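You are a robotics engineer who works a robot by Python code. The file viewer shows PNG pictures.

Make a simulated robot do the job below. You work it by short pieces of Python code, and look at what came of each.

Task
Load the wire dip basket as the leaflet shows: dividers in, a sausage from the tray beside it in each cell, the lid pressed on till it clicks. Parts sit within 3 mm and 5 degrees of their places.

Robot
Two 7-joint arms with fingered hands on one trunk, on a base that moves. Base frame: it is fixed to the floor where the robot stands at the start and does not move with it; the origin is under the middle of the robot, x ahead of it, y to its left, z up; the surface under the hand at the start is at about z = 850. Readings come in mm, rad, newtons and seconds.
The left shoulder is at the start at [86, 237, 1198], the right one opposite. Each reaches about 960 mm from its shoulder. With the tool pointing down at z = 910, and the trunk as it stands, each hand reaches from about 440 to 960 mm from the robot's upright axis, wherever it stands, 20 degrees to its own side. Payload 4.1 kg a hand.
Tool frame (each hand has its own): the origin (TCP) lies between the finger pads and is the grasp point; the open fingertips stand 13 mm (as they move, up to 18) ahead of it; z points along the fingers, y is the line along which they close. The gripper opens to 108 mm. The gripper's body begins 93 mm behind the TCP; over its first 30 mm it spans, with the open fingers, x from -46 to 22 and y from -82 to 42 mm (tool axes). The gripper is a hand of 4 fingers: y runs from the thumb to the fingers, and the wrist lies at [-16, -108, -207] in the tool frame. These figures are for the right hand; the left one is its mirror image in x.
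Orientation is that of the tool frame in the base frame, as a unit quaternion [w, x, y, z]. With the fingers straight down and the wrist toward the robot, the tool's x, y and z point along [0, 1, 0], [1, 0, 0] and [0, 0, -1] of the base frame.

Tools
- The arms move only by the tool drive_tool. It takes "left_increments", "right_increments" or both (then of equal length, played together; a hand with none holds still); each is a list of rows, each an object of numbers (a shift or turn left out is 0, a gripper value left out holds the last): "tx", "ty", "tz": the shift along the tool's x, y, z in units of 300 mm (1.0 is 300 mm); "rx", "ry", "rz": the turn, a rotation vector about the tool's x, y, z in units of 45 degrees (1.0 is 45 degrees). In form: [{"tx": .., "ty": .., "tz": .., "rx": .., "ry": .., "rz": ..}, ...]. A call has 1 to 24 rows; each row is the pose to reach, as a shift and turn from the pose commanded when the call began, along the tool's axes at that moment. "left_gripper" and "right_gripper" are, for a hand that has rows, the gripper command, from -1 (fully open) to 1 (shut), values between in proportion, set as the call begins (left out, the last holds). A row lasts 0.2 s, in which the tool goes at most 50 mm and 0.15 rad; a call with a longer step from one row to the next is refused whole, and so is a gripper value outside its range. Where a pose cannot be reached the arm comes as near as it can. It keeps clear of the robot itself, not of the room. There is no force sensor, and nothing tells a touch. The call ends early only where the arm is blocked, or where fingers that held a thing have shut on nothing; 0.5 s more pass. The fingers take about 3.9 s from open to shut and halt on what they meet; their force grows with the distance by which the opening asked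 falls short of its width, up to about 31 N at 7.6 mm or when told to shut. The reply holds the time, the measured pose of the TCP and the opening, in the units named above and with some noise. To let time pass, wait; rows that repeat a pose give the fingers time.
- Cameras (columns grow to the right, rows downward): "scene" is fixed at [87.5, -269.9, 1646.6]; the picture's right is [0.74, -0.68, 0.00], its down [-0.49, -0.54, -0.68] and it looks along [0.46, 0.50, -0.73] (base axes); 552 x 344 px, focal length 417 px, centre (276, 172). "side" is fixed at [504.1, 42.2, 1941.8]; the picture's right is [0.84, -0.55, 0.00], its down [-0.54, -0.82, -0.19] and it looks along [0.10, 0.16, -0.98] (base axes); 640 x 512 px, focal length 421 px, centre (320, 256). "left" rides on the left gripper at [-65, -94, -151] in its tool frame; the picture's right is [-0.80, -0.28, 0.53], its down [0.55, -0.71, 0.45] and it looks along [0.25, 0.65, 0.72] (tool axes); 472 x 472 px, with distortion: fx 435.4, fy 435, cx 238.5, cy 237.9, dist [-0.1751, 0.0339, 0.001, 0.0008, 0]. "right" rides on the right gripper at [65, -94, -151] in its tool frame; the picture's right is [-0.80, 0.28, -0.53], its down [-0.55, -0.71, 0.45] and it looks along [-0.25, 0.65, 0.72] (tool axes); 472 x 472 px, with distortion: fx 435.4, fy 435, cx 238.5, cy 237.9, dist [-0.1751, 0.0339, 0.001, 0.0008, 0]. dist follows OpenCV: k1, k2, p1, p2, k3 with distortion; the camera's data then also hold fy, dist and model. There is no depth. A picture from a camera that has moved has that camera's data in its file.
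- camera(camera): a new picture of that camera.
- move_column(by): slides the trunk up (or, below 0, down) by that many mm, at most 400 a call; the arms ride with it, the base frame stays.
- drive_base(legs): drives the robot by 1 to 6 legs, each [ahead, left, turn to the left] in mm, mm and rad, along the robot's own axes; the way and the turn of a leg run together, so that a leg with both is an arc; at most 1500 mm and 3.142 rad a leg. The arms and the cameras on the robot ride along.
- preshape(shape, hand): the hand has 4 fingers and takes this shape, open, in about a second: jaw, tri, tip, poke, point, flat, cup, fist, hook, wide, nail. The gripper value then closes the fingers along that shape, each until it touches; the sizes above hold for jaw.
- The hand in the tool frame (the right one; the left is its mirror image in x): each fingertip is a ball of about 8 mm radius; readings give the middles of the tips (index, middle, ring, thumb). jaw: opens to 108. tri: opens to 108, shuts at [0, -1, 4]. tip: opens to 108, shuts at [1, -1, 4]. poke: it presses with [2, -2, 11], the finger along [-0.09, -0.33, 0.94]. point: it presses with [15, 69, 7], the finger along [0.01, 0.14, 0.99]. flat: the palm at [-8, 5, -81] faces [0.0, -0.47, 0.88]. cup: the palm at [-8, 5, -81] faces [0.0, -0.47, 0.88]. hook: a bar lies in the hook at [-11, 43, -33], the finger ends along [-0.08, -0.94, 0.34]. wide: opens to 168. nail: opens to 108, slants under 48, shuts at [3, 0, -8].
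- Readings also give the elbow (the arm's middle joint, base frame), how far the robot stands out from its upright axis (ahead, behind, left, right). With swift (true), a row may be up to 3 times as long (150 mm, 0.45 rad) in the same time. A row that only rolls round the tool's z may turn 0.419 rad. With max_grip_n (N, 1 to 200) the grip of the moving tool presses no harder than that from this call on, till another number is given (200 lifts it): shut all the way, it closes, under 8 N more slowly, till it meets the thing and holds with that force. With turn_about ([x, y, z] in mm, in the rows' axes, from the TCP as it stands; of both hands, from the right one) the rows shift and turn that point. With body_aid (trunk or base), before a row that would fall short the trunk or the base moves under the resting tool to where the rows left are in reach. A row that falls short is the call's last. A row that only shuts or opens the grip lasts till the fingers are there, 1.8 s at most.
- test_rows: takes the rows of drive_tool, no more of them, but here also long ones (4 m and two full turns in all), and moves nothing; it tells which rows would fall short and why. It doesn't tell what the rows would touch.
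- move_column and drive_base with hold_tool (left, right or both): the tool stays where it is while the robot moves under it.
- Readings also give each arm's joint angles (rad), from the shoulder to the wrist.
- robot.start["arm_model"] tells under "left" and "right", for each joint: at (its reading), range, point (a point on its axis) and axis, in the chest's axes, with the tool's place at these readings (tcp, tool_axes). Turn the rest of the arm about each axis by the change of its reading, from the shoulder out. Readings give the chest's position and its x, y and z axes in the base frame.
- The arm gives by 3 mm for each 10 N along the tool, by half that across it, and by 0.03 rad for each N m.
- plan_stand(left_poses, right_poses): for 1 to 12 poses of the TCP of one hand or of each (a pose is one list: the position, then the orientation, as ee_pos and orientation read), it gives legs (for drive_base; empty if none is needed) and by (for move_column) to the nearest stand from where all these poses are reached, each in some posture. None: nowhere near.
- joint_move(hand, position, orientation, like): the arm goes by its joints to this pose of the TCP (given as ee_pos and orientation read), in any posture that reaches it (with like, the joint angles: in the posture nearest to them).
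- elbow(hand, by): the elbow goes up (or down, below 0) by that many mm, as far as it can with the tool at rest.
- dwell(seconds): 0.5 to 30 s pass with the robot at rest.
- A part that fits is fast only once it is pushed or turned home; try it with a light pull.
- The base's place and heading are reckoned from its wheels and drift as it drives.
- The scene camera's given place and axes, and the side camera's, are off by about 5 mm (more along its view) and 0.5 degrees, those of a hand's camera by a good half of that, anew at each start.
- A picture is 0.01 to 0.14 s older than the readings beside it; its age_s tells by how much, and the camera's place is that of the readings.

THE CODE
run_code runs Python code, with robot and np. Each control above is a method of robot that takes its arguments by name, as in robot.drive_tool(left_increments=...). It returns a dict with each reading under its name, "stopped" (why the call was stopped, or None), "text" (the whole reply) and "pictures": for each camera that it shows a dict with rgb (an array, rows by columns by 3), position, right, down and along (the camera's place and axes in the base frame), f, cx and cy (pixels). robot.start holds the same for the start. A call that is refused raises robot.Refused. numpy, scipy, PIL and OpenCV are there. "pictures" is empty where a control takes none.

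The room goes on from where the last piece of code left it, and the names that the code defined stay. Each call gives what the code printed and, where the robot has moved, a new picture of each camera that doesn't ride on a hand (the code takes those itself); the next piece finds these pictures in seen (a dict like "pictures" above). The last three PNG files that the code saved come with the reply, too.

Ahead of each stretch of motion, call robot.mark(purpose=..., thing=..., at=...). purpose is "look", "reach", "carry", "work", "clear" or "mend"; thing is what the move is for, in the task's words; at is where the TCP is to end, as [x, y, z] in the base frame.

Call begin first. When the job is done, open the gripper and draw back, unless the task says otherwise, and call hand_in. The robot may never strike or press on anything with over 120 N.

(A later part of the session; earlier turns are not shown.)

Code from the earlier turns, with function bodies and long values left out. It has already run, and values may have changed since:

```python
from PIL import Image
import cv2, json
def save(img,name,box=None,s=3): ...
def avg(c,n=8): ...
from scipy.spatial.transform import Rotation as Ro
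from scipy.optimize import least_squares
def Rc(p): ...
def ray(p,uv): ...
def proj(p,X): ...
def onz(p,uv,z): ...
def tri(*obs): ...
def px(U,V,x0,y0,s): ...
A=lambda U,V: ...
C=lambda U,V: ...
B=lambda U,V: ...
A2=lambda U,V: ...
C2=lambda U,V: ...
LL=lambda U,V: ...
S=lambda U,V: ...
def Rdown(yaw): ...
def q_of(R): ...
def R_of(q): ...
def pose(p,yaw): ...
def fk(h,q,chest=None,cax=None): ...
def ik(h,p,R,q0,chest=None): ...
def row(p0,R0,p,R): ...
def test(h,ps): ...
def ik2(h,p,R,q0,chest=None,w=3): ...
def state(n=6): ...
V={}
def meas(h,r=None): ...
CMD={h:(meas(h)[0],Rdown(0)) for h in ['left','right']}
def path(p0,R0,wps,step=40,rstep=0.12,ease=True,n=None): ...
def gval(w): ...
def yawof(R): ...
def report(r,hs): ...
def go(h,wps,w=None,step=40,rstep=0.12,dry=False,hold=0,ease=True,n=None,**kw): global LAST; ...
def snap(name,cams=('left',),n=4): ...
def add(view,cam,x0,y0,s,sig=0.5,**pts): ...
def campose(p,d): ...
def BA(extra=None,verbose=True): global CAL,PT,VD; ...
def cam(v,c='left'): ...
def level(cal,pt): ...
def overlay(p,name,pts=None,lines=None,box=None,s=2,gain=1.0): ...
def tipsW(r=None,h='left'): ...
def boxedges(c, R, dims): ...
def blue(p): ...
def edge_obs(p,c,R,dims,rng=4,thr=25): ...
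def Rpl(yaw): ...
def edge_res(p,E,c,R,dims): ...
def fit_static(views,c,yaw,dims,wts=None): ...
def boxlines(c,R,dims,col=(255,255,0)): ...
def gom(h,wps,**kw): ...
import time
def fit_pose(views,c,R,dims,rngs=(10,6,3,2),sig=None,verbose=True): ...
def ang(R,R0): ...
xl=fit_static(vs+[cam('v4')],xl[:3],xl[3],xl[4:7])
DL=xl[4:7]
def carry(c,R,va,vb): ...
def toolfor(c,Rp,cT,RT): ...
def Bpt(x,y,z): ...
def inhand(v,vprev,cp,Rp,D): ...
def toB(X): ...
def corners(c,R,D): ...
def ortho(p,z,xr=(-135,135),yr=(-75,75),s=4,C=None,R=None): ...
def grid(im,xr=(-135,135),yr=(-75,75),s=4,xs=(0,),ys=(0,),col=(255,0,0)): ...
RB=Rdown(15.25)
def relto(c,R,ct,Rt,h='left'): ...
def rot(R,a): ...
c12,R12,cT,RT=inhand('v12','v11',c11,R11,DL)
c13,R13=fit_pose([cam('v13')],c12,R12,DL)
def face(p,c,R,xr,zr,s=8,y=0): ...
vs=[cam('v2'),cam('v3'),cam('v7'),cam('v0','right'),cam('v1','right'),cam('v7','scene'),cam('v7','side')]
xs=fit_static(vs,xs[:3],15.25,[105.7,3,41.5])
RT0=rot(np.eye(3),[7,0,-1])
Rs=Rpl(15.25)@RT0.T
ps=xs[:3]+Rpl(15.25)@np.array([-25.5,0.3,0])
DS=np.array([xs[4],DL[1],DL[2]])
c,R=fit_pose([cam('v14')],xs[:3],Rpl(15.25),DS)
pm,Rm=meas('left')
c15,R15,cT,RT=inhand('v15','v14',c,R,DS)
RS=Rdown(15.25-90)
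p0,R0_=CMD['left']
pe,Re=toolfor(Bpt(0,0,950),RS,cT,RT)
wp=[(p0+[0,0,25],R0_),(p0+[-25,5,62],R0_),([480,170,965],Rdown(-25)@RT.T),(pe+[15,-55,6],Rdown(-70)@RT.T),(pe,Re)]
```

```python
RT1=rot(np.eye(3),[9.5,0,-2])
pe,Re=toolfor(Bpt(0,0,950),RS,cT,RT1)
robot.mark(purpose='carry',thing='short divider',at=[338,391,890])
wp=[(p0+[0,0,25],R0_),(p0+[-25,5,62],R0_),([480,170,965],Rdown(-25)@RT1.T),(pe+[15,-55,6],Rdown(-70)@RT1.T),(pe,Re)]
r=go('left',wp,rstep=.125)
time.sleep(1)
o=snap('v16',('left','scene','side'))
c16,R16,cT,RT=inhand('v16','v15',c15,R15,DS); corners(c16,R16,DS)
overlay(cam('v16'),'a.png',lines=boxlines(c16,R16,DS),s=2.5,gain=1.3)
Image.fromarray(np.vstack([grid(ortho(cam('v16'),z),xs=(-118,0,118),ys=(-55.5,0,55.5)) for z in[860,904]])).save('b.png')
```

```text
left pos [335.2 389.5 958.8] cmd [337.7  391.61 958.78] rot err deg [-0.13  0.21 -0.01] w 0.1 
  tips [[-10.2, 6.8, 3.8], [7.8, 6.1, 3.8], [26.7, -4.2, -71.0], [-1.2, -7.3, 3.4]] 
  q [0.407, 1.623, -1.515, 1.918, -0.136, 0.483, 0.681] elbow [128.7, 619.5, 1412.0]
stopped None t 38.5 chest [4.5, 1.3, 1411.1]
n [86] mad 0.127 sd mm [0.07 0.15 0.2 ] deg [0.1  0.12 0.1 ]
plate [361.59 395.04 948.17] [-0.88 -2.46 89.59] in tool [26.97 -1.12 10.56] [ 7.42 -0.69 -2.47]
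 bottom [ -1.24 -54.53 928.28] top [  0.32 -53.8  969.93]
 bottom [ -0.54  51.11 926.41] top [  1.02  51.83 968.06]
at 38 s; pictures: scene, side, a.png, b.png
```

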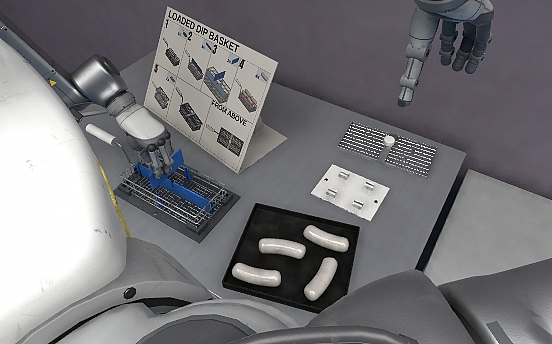

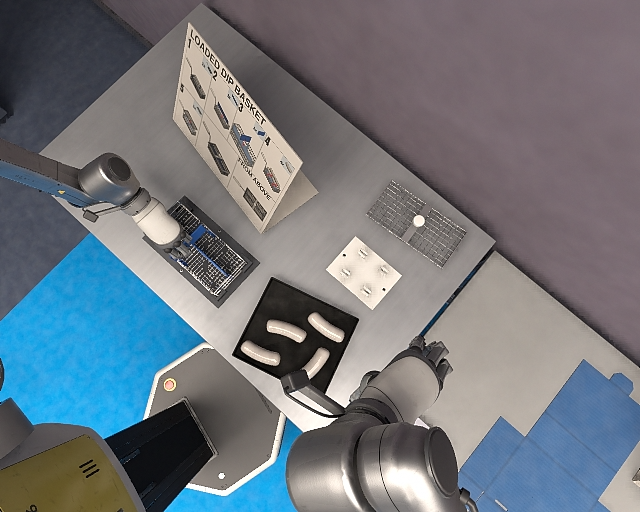

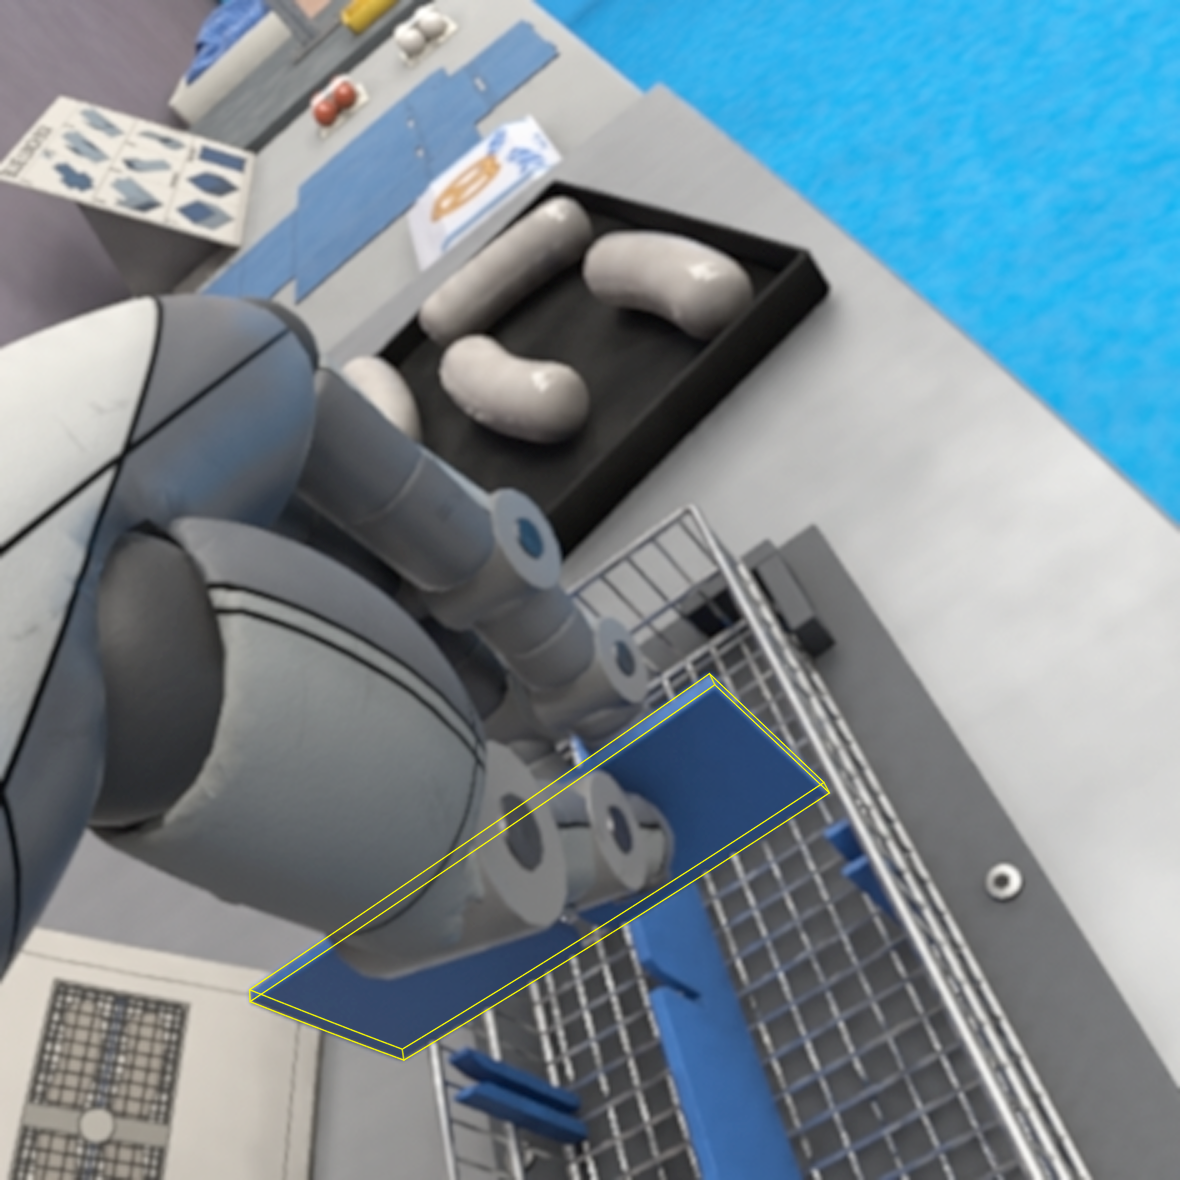

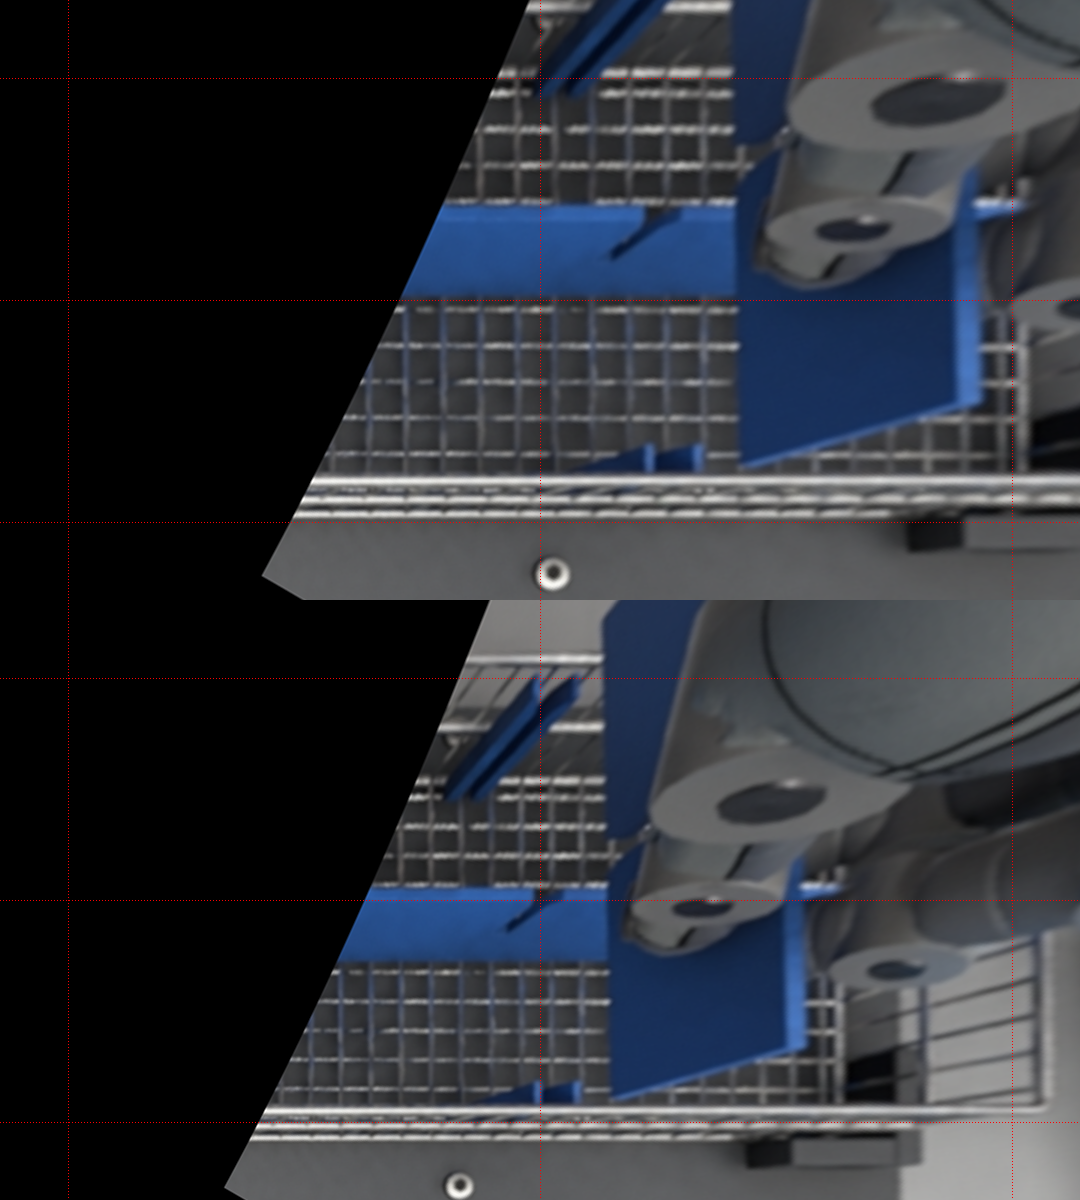

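```python
def crossing(v,i,j,off=(0,0),z=860):
    p=cam(v); x=i*9.35+off[0]; y=(j+.5)*9.13+off[1]
    for it in range(2):
        im=ortho(p,z,(x-4.5,x+4.5),(y-4.5,y+4.5),8).astype(float).max(2); n=im.shape[1]; m=im.shape[0]
        a=np.r_[im[:m//2-12],im[m//2+12:]].mean(0); b=np.c_[im[:,:n//2-12],im[:,n//2+12:]].mean(1)
        def cen(a):
            w=np.clip(a-(a.max()*.4+np.median(a)*.6),0,None); return (w*(np.arange(len(a))+.5)).sum()/w.sum()/8
        x=x+4.5-cen(a); y=y+4.5-cen(b)
    return x,y,proj(p,Bpt(x,y,z))
def addx(v,ij,off=(0,0)):
    d=[]
    for i,j in ij:
        x,y,u=crossing(v,i,j,off); add(v,'left',0,0,1,sig=.5,**{f'F{i}_{j}':u}); d.append([x-i*9.35,y-(j+.5)*9.13])
    print(v,np.round(d,1).tolist())
import itertools as it_
addx('v7',list(it_.product([0,-3,-6],[1,3]))+[(-9,-2)])
addx('v8',list(it_.product([3,0,-3,-6,-9],[-2,1,3]))+[(-3,-4)])
addx('v9',list(it_.product([3,0,-3,-6,-9],[-2,1]))+[(-3,-4),(0,-4)])
addx('v11',list(it_.product([3,0,-3,-6,-9],[-2])))
addx('v16',list(it_.product([3,0,-3],[-2,-4]))+[(0,3),(-3,3)],(-3.8,2.1))
add('v16','left',0,0,2.5,rimNR=(692,509),plateNR=(815,524),screwN=(1003,881))
add('v11','left',0,0,2,rimFR=(660,228),rimFL=(19,762),plateFR=(758,273))
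add('v14','left',0,0,2,holeR=(660,507),lidFR=(557,52),lidNR=(680,114),knob=(343,221),standNR=(821,671),standFR=(618,355))
add('v6','left',0,0,2,standFR=(771,598))
def level2(cal,pt):
    z=np.array([pt[k][2] for k in pt if k[0]=='F']); return level(cal,pt)+list((z-z.mean())/.2)
t0=time.time(); BA(level2); print(time.time()-t0)
```

```text
v7 [[-0.0, -0.4], [0.1, -0.4], [0.0, -0.4], [0.0, -0.6], [0.0, -0.4], [0.1, -0.6], [-0.1, -0.3]]
v8 [[0.1, -0.6], [0.2, -0.9], [0.3, -1.0], [0.1, -0.6], [0.2, -0.9], [0.4, -1.0], [0.2, -0.7], [0.3, -0.9], [0.4, -1.1], [0.2, -0.7], [0.5, -0.9], [0.5, -1.1], [0.5, -0.7], [0.9, -1.0], [0.9, -1.2], [0.1, -0.5]]
v9 [[-0.9, -1.7], [-0.7, -2.0], [-0.7, -1.7], [-0.6, -2.0], [-0.5, -1.6], [-0.4, -2.0], [-0.4, -1.7], [-0.3, -2.0], [0.0, -1.6], [0.3, -2.0], [-0.7, -1.4], [-0.9, -1.4]]
v11 [[0.8, 0.1], [0.8, -0.0], [0.8, -0.1], [0.9, -0.2], [1.1, -0.2]]
v16 [[-3.9, 2.2], [-4.0, 2.5], [-3.7, 2.2], [-3.8, 2.4], [-3.6, 2.1], [-3.6, 2.3], [-3.8, 1.7], [-3.6, 1.5]]
scene [ 3.41 -1.75  6.43  5.1   0.21 -0.73] +- [2.7  2.95 2.2  2.86 2.49 1.63]
side [ 0.34  0.4  -3.75 -3.52  3.23 -2.1 ] +- [2.86 3.08 2.49 2.89 2.56 1.74]
left [ 1.62 -0.31  0.95 -3.    0.35 -2.72] +- [1.18 1.06 1.35 1.74 1.72 1.34]
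right [2.91 1.51 0.28 2.94 4.51 1.87] +- [1.71 1.42 1.78 2.25 2.58 2.38]
('v0', 'left') [-0.08 -0.29  0.09  1.61 -0.22 -0.25]
('v0', 'right') [ 0.19  0.07  0.15  0.61  0.68 -0.57]
('v1', 'right') [-0.04  0.02 -0.14 -0.1   0.04  0.93]
('v11', 'left') [ 0.7  -0.06 -0.08  0.24  1.74  0.26]
('v14', 'left') [ 0.15  0.09  0.22 -0.43 -0.29 -0.39]
('v16', 'left') [ 0.14 -0.02 -0.25 -0.33  0.15 -0.57]
('v2', 'left') [-0.38 -0.2  -0.08  0.76 -1.09 -0.14]
('v3', 'left') [-0.55 -0.16 -0.19  0.45  0.54  0.58]
('v4', 'left') [ 0.01  0.41  0.06 -1.27 -0.15  0.58]
('v6', 'left') [ 0.65  0.26 -0.09 -1.31  0.58 -0.38]
('v7', 'left') [-0.26  0.48  0.04 -1.6  -0.34 -0.42]
('v8', 'left') [ 0.32 -0.17  0.07  0.28  0.24 -0.28]
('v9', 'left') [-0.5  -0.32  0.25  0.97 -0.95  0.54]
standNL [611.07 169.62 855.59] +- [0.79 0.89 1.83]
standNR [653.55  15.55 856.16] +- [0.83 0.85 1.91]
longTL [693.19 229.41 898.84] +- [0.75 1.04 1.86]
longTR [755.5    7.12 898.63] +- [0.93 0.86 1.92]
longBL [693.42 230.93 854.01] +- [0.78 1.13 2.01]
longBR [754.84   6.93 854.1 ] +- [0.93 0.88 2.03]
shortTL [642.44 150.78 898.82] +- [0.8  0.87 1.83]
shortTR [672.06  48.69 898.3 ] +- [0.72 0.84 1.86]
knob [880.28 140.5  889.57] +- [1.04 0.97 1.93]
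lidNR [867.36   5.16 862.33] +- [1.16 0.91 2.  ]
lidFR [979.68  47.85 862.12] +- [1.46 1.   2.04]
lidNL [781.16 234.99 861.18] +- [1.14 0.94 1.99]
lidFL [894.4  276.12 862.14] +- [1.42 1.05 2.05]
holeR [708.93  43.58 856.39] +- [0.76 0.84 1.82]
plateNR [323.49 235.68 854.63] +- [0.82 1.06 1.91]
plateFR [477.69 279.57 854.85] +- [1.2  0.83 1.95]
screwN [294.37 373.2  857.78] +- [0.74 0.92 2.25]
rimNR [341.54 262.88 905.05] +- [0.77 1.03 1.83]
rimFR [449.21 294.87 905.18] +- [1.1  0.78 1.85]
rimFL [385.88 522.36 905.06] +- [0.9  1.41 1.86]
rimNL [277.33 492.93 905.14] +- [1.23 1.59 1.89]
leafTR [ 669.37  353.49 1115.54] +- [1.32 0.9  2.27]
leafBR [519.94 342.85 854.53] +- [0.91 0.83 1.86]
leafKR [711.48 356.73 854.1 ] +- [0.82 0.92 1.86]
holeL [672.61 174.67 856.61] +- [0.84 0.88 1.84]
tabFR [1031.53  -13.08  852.04] +- [2.17 1.07 2.27]
standFL [726.63 202.04 856.21] +- [0.81 0.93 1.87]
gRf [396.99 287.66 904.52] +- [0.72 0.77 1.94]
gRn [387.54 285.44 904.44] +- [0.66 0.75 1.91]
plateNL [247.8  508.87 850.17] +- [1.29 2.61 3.82]
F0_1 [375.58 395.86 859.26] +- [0.56 0.63 1.89]
F0_3 [393.04 400.68 859.31] +- [0.56 0.6  1.89]
F-3_1 [382.98 368.83 859.26] +- [0.56 0.61 1.89]
F-3_3 [400.36 373.58 859.28] +- [0.57 0.61 1.89]
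F-6_1 [390.35 341.8  859.26] +- [0.56 0.63 1.89]
F-6_3 [407.86 346.66 859.25] +- [0.59 0.65 1.89]
F-9_-2 [371.43 307.54 859.22] +- [0.55 0.67 1.89]
F3_-2 [342.04 415.61 859.28] +- [0.55 0.6  1.89]
F3_1 [368.14 422.96 859.26] +- [0.58 0.67 1.89]
F0_-2 [349.39 388.57 859.25] +- [0.55 0.59 1.89]
F-3_-2 [356.75 361.51 859.26] +- [0.54 0.61 1.89]
F-6_-2 [364.08 334.43 859.26] +- [0.55 0.63 1.89]
F-9_1 [397.6  315.05 859.26] +- [0.59 0.68 1.89]
F-3_-4 [339.27 356.63 859.23] +- [0.57 0.62 1.89]
F0_-4 [331.92 383.71 859.24] +- [0.58 0.62 1.89]
standFR [768.93  47.7  856.29] +- [1.01 0.9  1.99]
rms 0.5769708092817496 [(('v0', 'side', 'rimFR'), [-0.7, -1.2]), (('v0', 'side', 'rimFL'), [-1.1, -0.1]), (('v0', 'right', 'knob'), [0.9, 0.7]), (('v1', 'right', 'lidNR'), [0.3, 1.0]), (('v14', 'left', 'lidFR'), [-1.0, -0.1])]
21.089898586273193
at 38 s; pictures: none, as the robot has not moved
```

```python
Bc=np.r_[((PT['F0_1']+PT['F0_-2'])/2)[:2],908]; RB=Rdown(15.25)
c16,R16,cT,RT=inhand('v16','v16',c16,R16,DS); corners(c16,R16,DS)
c,R=fit_pose([cam('v16'),cam('v16','scene'),cam('v16','side')],c16,R16,DS); corners(c,R,DS)
xr=(-40,40);yr=(-65,65)
Image.fromarray(np.hstack([grid(ortho(cam('v16'),z,xr,yr,7),xr,yr,7,xs=(-5,0,5),ys=(-55.3,0,55.3)) for z in[860,904]])).save('a.png')
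overlay(cam('v16','scene'),'b.png',lines=boxlines(c16,R16,DS),box=(130,130,230,230),s=9)
overlay(cam('v16','side'),'c.png',lines=boxlines(c16,R16,DS),box=(150,200,250,300),s=9)
```

```text
n [86] mad 0.127 sd mm [0.07 0.15 0.2 ] deg [0.1  0.12 0.1 ]
plate [358.02 395.12 948.2 ] [-0.81 -2.52 89.54] in tool [23.51 -2.   10.38] [ 7.44 -0.77 -2.52]
 bottom [  2.81 -56.76 928.39] top [  4.36 -55.97 970.04]
 bottom [  3.59  48.88 926.36] top [  5.14  49.66 968.01]
n [86, 77, 70] mad 0.27 sd mm [0.05 0.08 0.1 ] deg [0.1  0.09 0.07]
 bottom [  2.01 -56.41 927.48] top [  3.51 -55.81 969.13]
 bottom [  3.32  49.23 925.93] top [  4.81  49.82 967.58]
at 38 s; pictures: a.png, b.png, c.png
```

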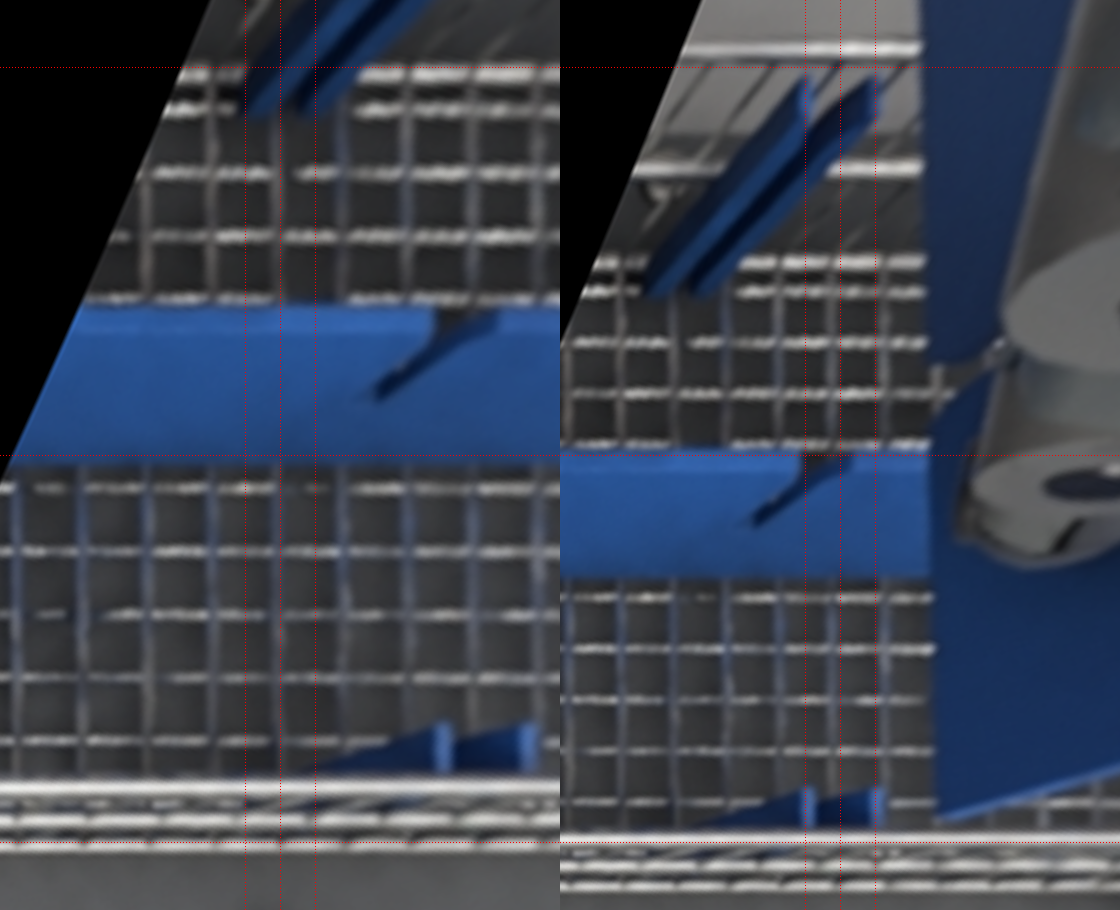

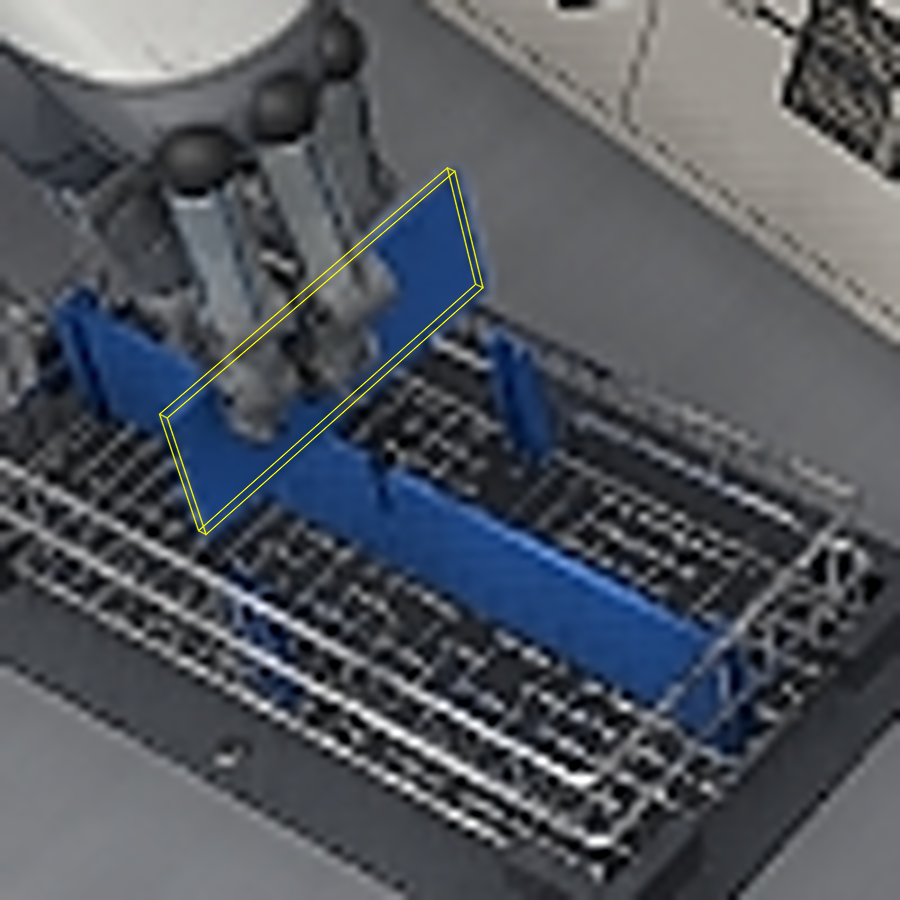

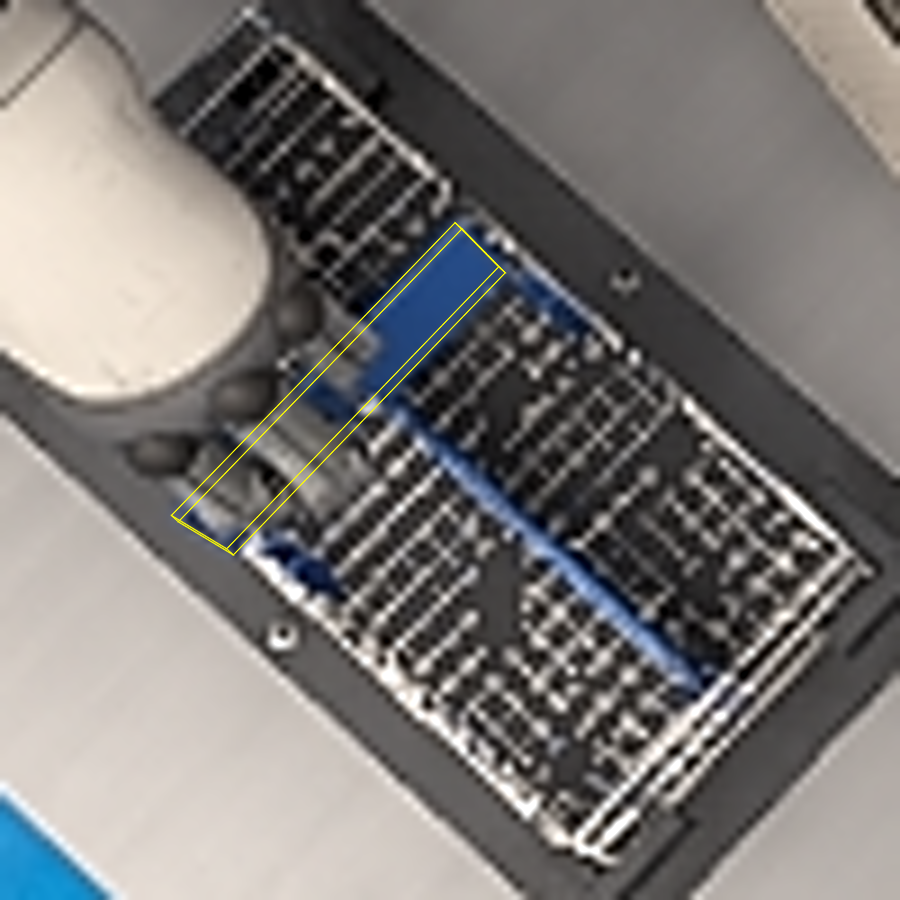

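```python
RS=Rdown(15.25-90)
r=go('left',[relto(c16,R16,Bpt(0.5,0,931.5),RS)],step=10)
time.sleep(1)
o=snap('v17',('left','scene','side'))
def register(v,ij):
    for k in range(2):
        us=[crossing(v,i,j)[2] for i,j in ij]; Xs=[Bpt(i*9.35,(j+.5)*9.06,859.3) for i,j in ij]
        f=lambda d: np.r_[((proj(campose(V[v]['left'],CAL['left']+d),Xs)-us)/.5).ravel(),d/np.array([.7,.7,.7,1.5,1.5,1.5])]
        s=least_squares(f,np.zeros(6),loss='soft_l1'); VD[(v,'left')]=s.x
    print('registered',s.x,'rms',s.fun[:-6].std()*.5)
register('v17',list(it_.product([3,2,0,-1],[-2,-4])))
c17,R17,cT,RT=inhand('v17','v16',c16,R16,DS); corners(c17,R17,DS)
overlay(cam('v17'),'a.png',box=(80,250,400,472),s=4,gain=1.3)
Image.fromarray(np.hstack([grid(ortho(cam('v17'),z,xr,yr,7),xr,yr,7,xs=(-5,0,5),ys=(-55.3,0,55.3)) for z in[860,904]])).save('b.png')
```

```text
left pos [340.9 388.  942.5] cmd [341.91 388.92 941.75] rot err deg [ 0.07 -0.08 -0.05] w 0.1 
  tips [[-10.2, 6.8, 3.8], [5.5, 5.7, 4.2], [26.7, -4.2, -71.0], [-1.2, -7.3, 3.4]] 
  q [0.417, 1.588, -1.527, 1.902, -0.171, 0.428, 0.691] elbow [134.8, 618.2, 1400.7]
stopped None t 39.4 chest [4.7, 1.3, 1411.1]
registered [ 0.36  0.09  0.08 -0.14  0.32 -0.12] rms 0.10145841774121182
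n [82] mad 0.099 sd mm [0.08 0.16 0.2 ] deg [0.1  0.12 0.1 ]
plate [362.07 393.67 933.34] [-0.71  0.08 90.6 ] in tool [21.69 -2.08  9.46] [ 6.92 -0.63 -1.96]
 bottom [  1.92 -52.67 912.03] top [  2.21 -53.03 953.71]
 bottom [  0.81  52.98 912.96] top [  1.11  52.62 954.64]
at 39 s; pictures: scene, side, a.png, b.png
```

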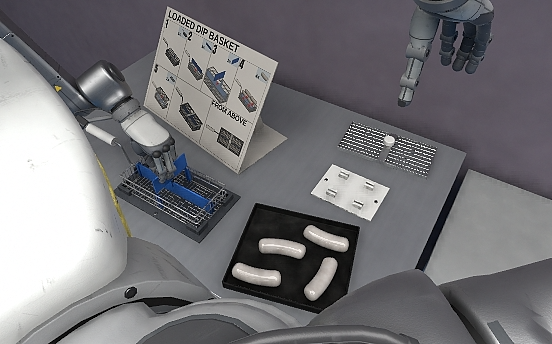

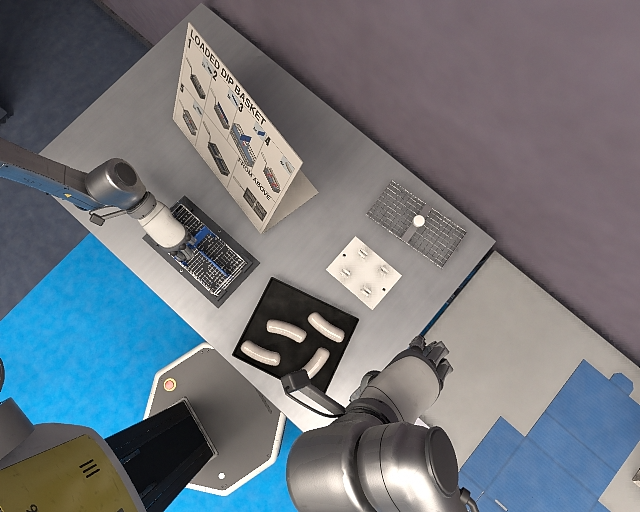

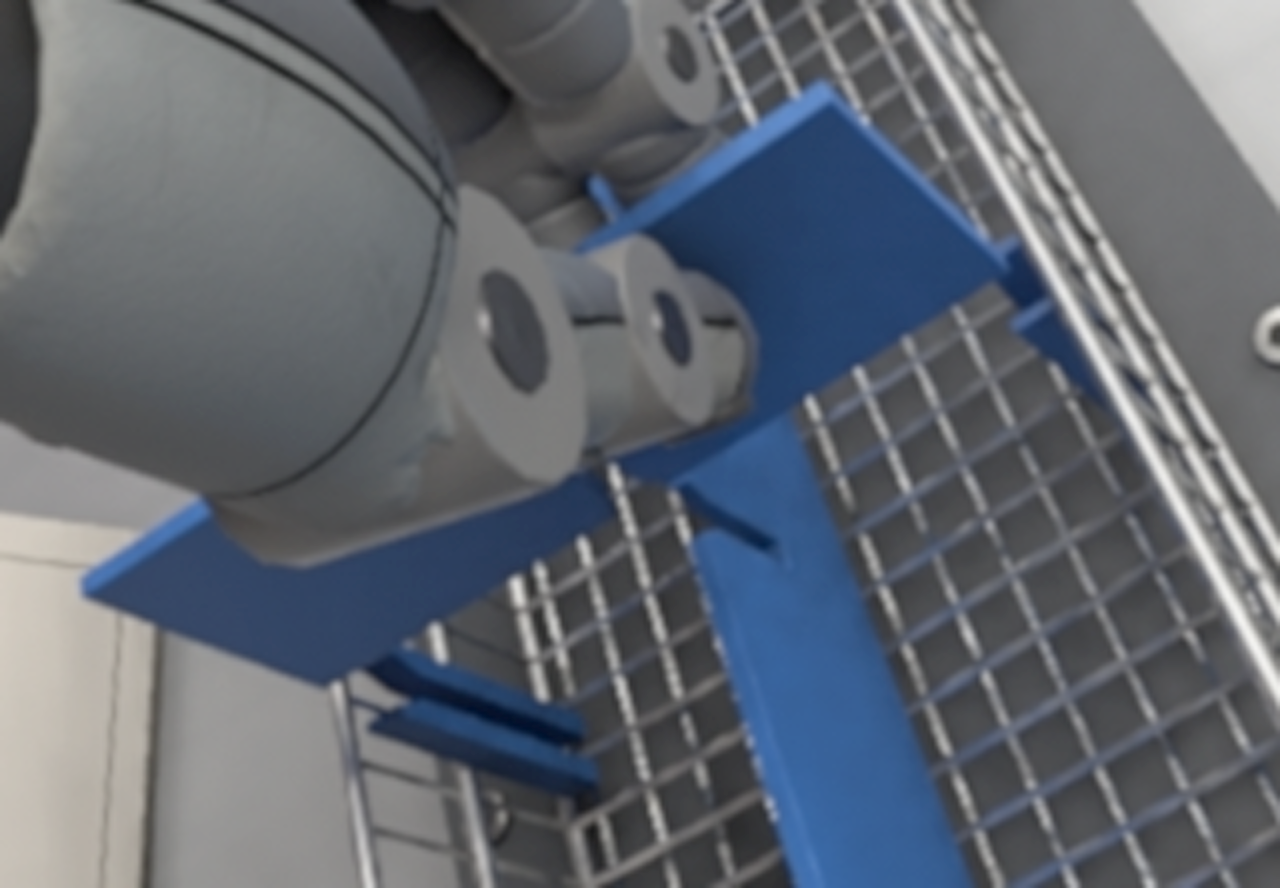

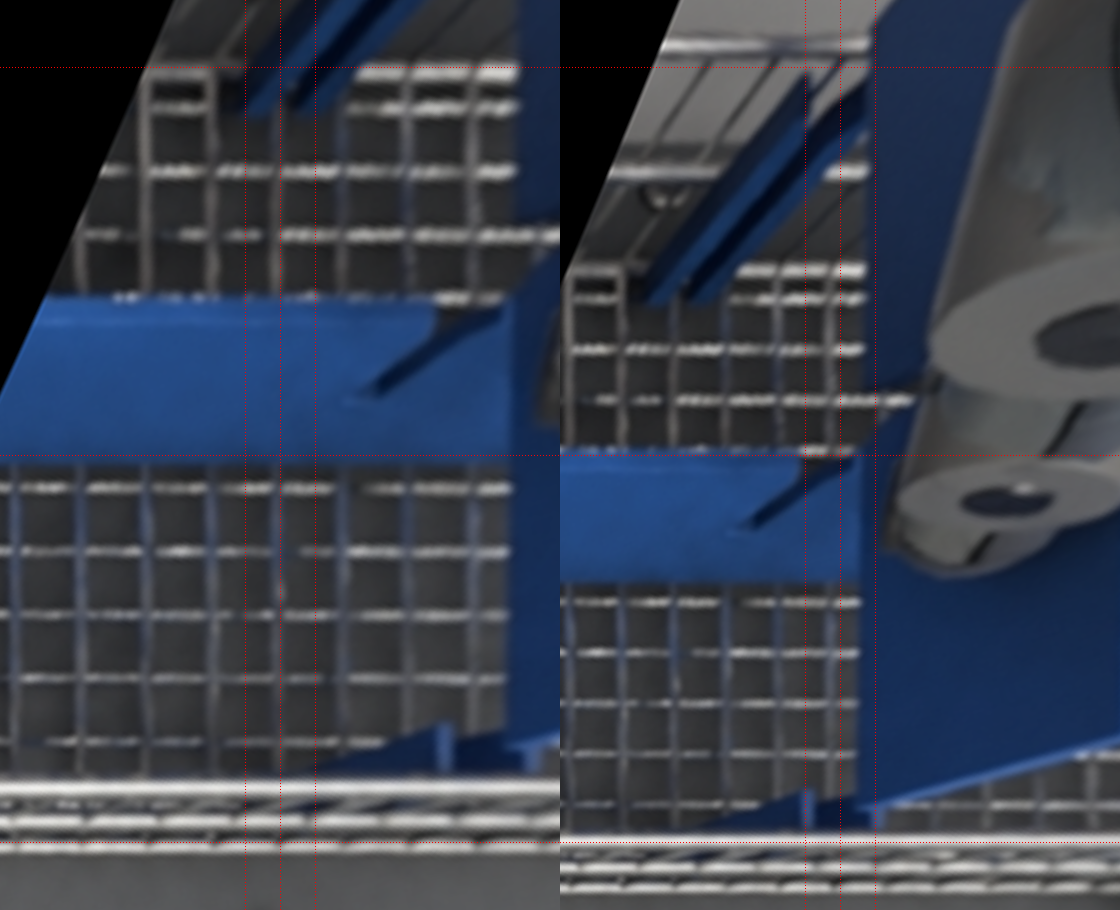

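```python
r=go('left',[relto(c17,R17,Bpt(0.5,0,927),RS),relto(c17,R17,Bpt(0.5,0,909),RS)],step=7)
time.sleep(.5)
o=snap('v18',('left','scene','side'))
register('v18',list(it_.product([3,2,1,0],[-2,-4])))
c18,R18,cT,RT=inhand('v18','v17',c17,R17,DS); corners(c18,R18,DS)
overlay(cam('v18'),'a.png',box=(80,250,400,472),s=4,gain=1.3)
overlay(cam('v18','scene'),'b.png',box=(130,130,230,230),s=9)
```

```text
left pos [341.2 388.  919.1] cmd [342.34 387.71 917.6 ] rot err deg [ 0.12 -0.48 -0.08] w 0.1 
  tips [[-10.2, 6.8, 3.8], [6.4, 6.0, 4.4], [26.7, -4.2, -71.0], [-1.2, -7.3, 3.4]] 
  q [0.394, 1.538, -1.522, 1.855, -0.161, 0.414, 0.672] elbow [137.1, 616.9, 1381.2]
stopped None t 40.9 chest [4.0, 0.9, 1411.1]
registered [-0.15 -0.04  0.19  0.24  0.01  0.38] rms 0.21238609174385145
n [44] mad 0.225 sd mm [0.08 0.13 0.23] deg [0.25 0.32 0.24]
plate [359.87 394.09 914.04] [-10.57  10.22  85.61] in tool [19.46 -2.27  5.21] [ 6.97 12.56 -5.14]
 bottom [ -1.06 -48.49 881.57] top [ -1.23 -58.13 922.13]
 bottom [  6.21  54.05 905.96] top [  6.04  44.42 946.52]
at 41 s; pictures: scene, side, a.png, b.png
```

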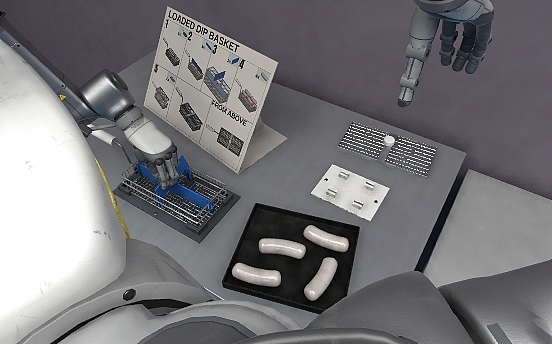

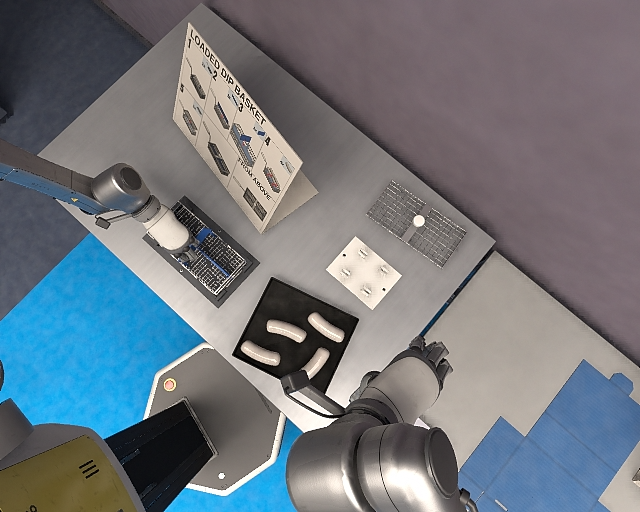

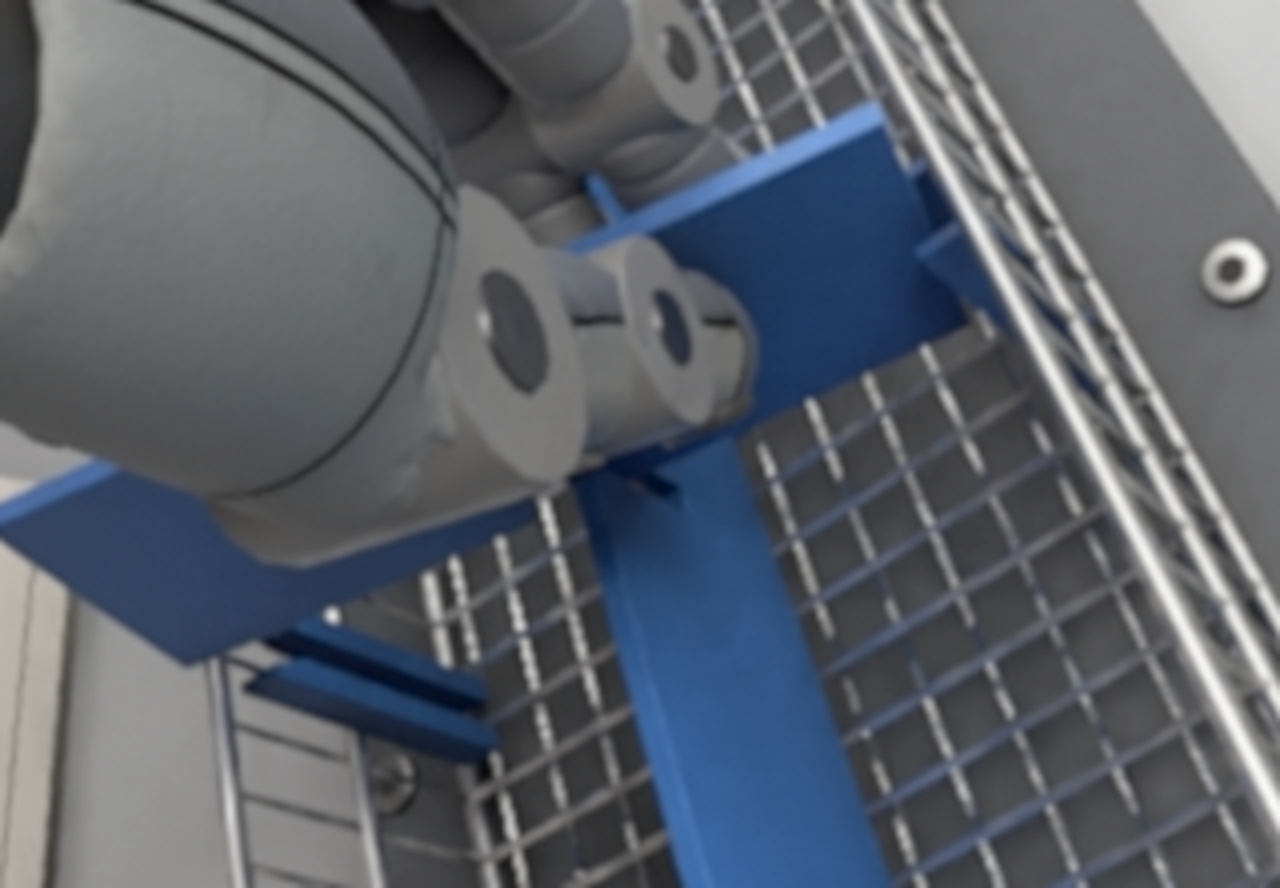

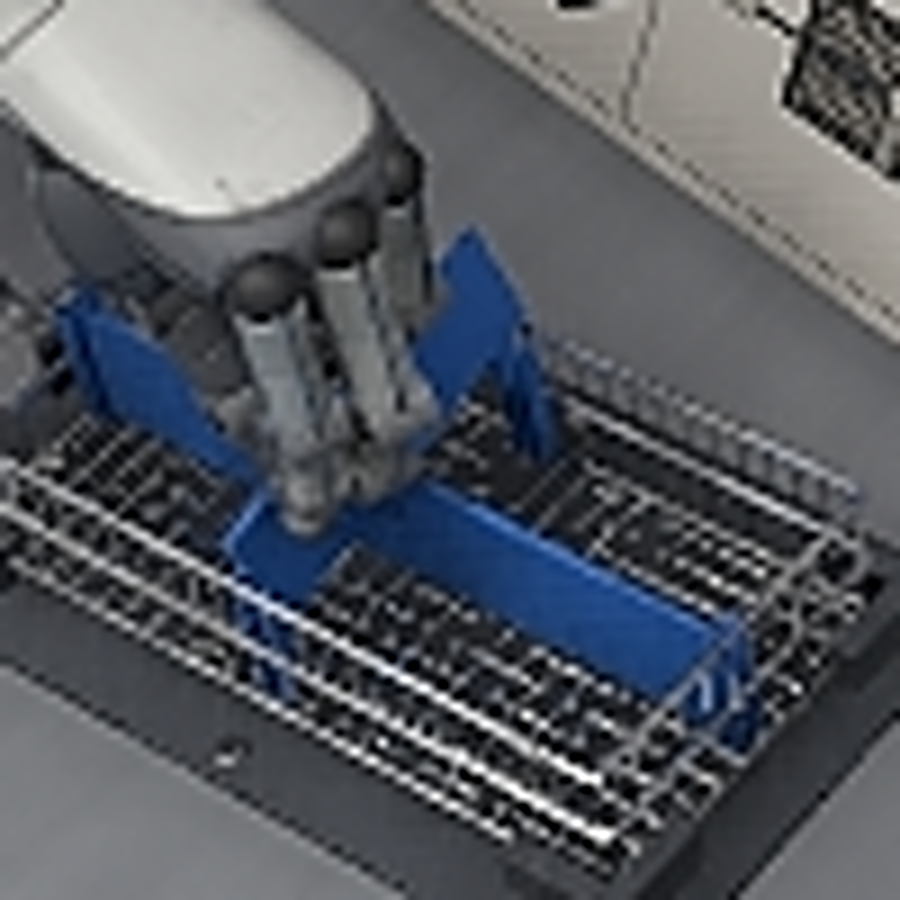

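```python
p18=cam('v18')
# initial pose from picked corners (face toward the camera, local y=-T/2)
def from_corners(p,c,R,D,pts):
    def f(x):
        Rx=R@Ro.from_rotvec(x[3:]/100).as_matrix()
        return np.r_[np.concatenate([proj(p,c+x[:3]+Rx@(np.array(k)*D/2))-u for k,u in pts]),x/30]
    s=least_squares(f,np.zeros(6)); print('res',s.fun[:-6]); return c+s.x[:3],R@Ro.from_rotvec(s.x[3:]/100).as_matrix()
c,R=from_corners(p18,c18,R18,DS,[((-1,1,-1),px(872,99,80,250,4)),((1,-1,1),px(188,667,80,250,4)),((1,-1,-1),px(-8,525,80,250,4))])
c18,R18=fit_pose([p18],c,R,DS,rngs=(6,4,3,2)); corners(c18,R18,DS); print(ang(R18,RS))
c,R=fit_pose([p18,cam('v18','scene'),cam('v18','side')],c18,R18,DS,rngs=(3,2)); corners(c,R,DS); print(ang(R,RS))
rim=[(Bpt(-118,s*55.3,908),Bpt(118,s*55.3,908),(255,0,0)) for s in(-1,1)]
overlay(p18,'a.png',lines=boxlines(c18,R18,DS)+rim,box=(60,250,380,472),s=4,gain=1.3)
ims=[]
for v in ['v16','v17','v18']:
    im=face(cam(v),Bpt(2,0,908),RS,(-70,70),(-50,25),6); im=(255*(im/255.)**(1/1.4)).astype(np.uint8)
    for y in(-55.3,0,55.3): im[::3,int((70-y)*6)]=(255,0,0)
    im[300,::3]=(255,0,0); ims.append(im)
Image.fromarray(np.vstack(ims)).save('b.png')
```

```text
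res [ 0.   -0.    0.01  0.   -0.01  0.  ]
n [66] mad 0.116 sd mm [0.09 0.18 0.25] deg [0.11 0.18 0.14]
 bottom [  0.81 -44.89 883.36] top [  1.13 -55.68 923.62]
 bottom [  2.01  57.16 910.7 ] top [  2.33  46.37 950.97]
[-0.53 15.   -0.59]
n [64, 66, 59] mad 0.174 sd mm [0.09 0.09 0.12] deg [0.1  0.13 0.1 ]
 bottom [ -0.04 -43.37 882.37] top [  0.01 -53.95 922.69]
 bottom [  0.71  58.83 909.17] top [  0.76  48.25 949.49]
[-0.12 14.69 -0.4 ]
at 41 s; pictures: a.png, b.png
```

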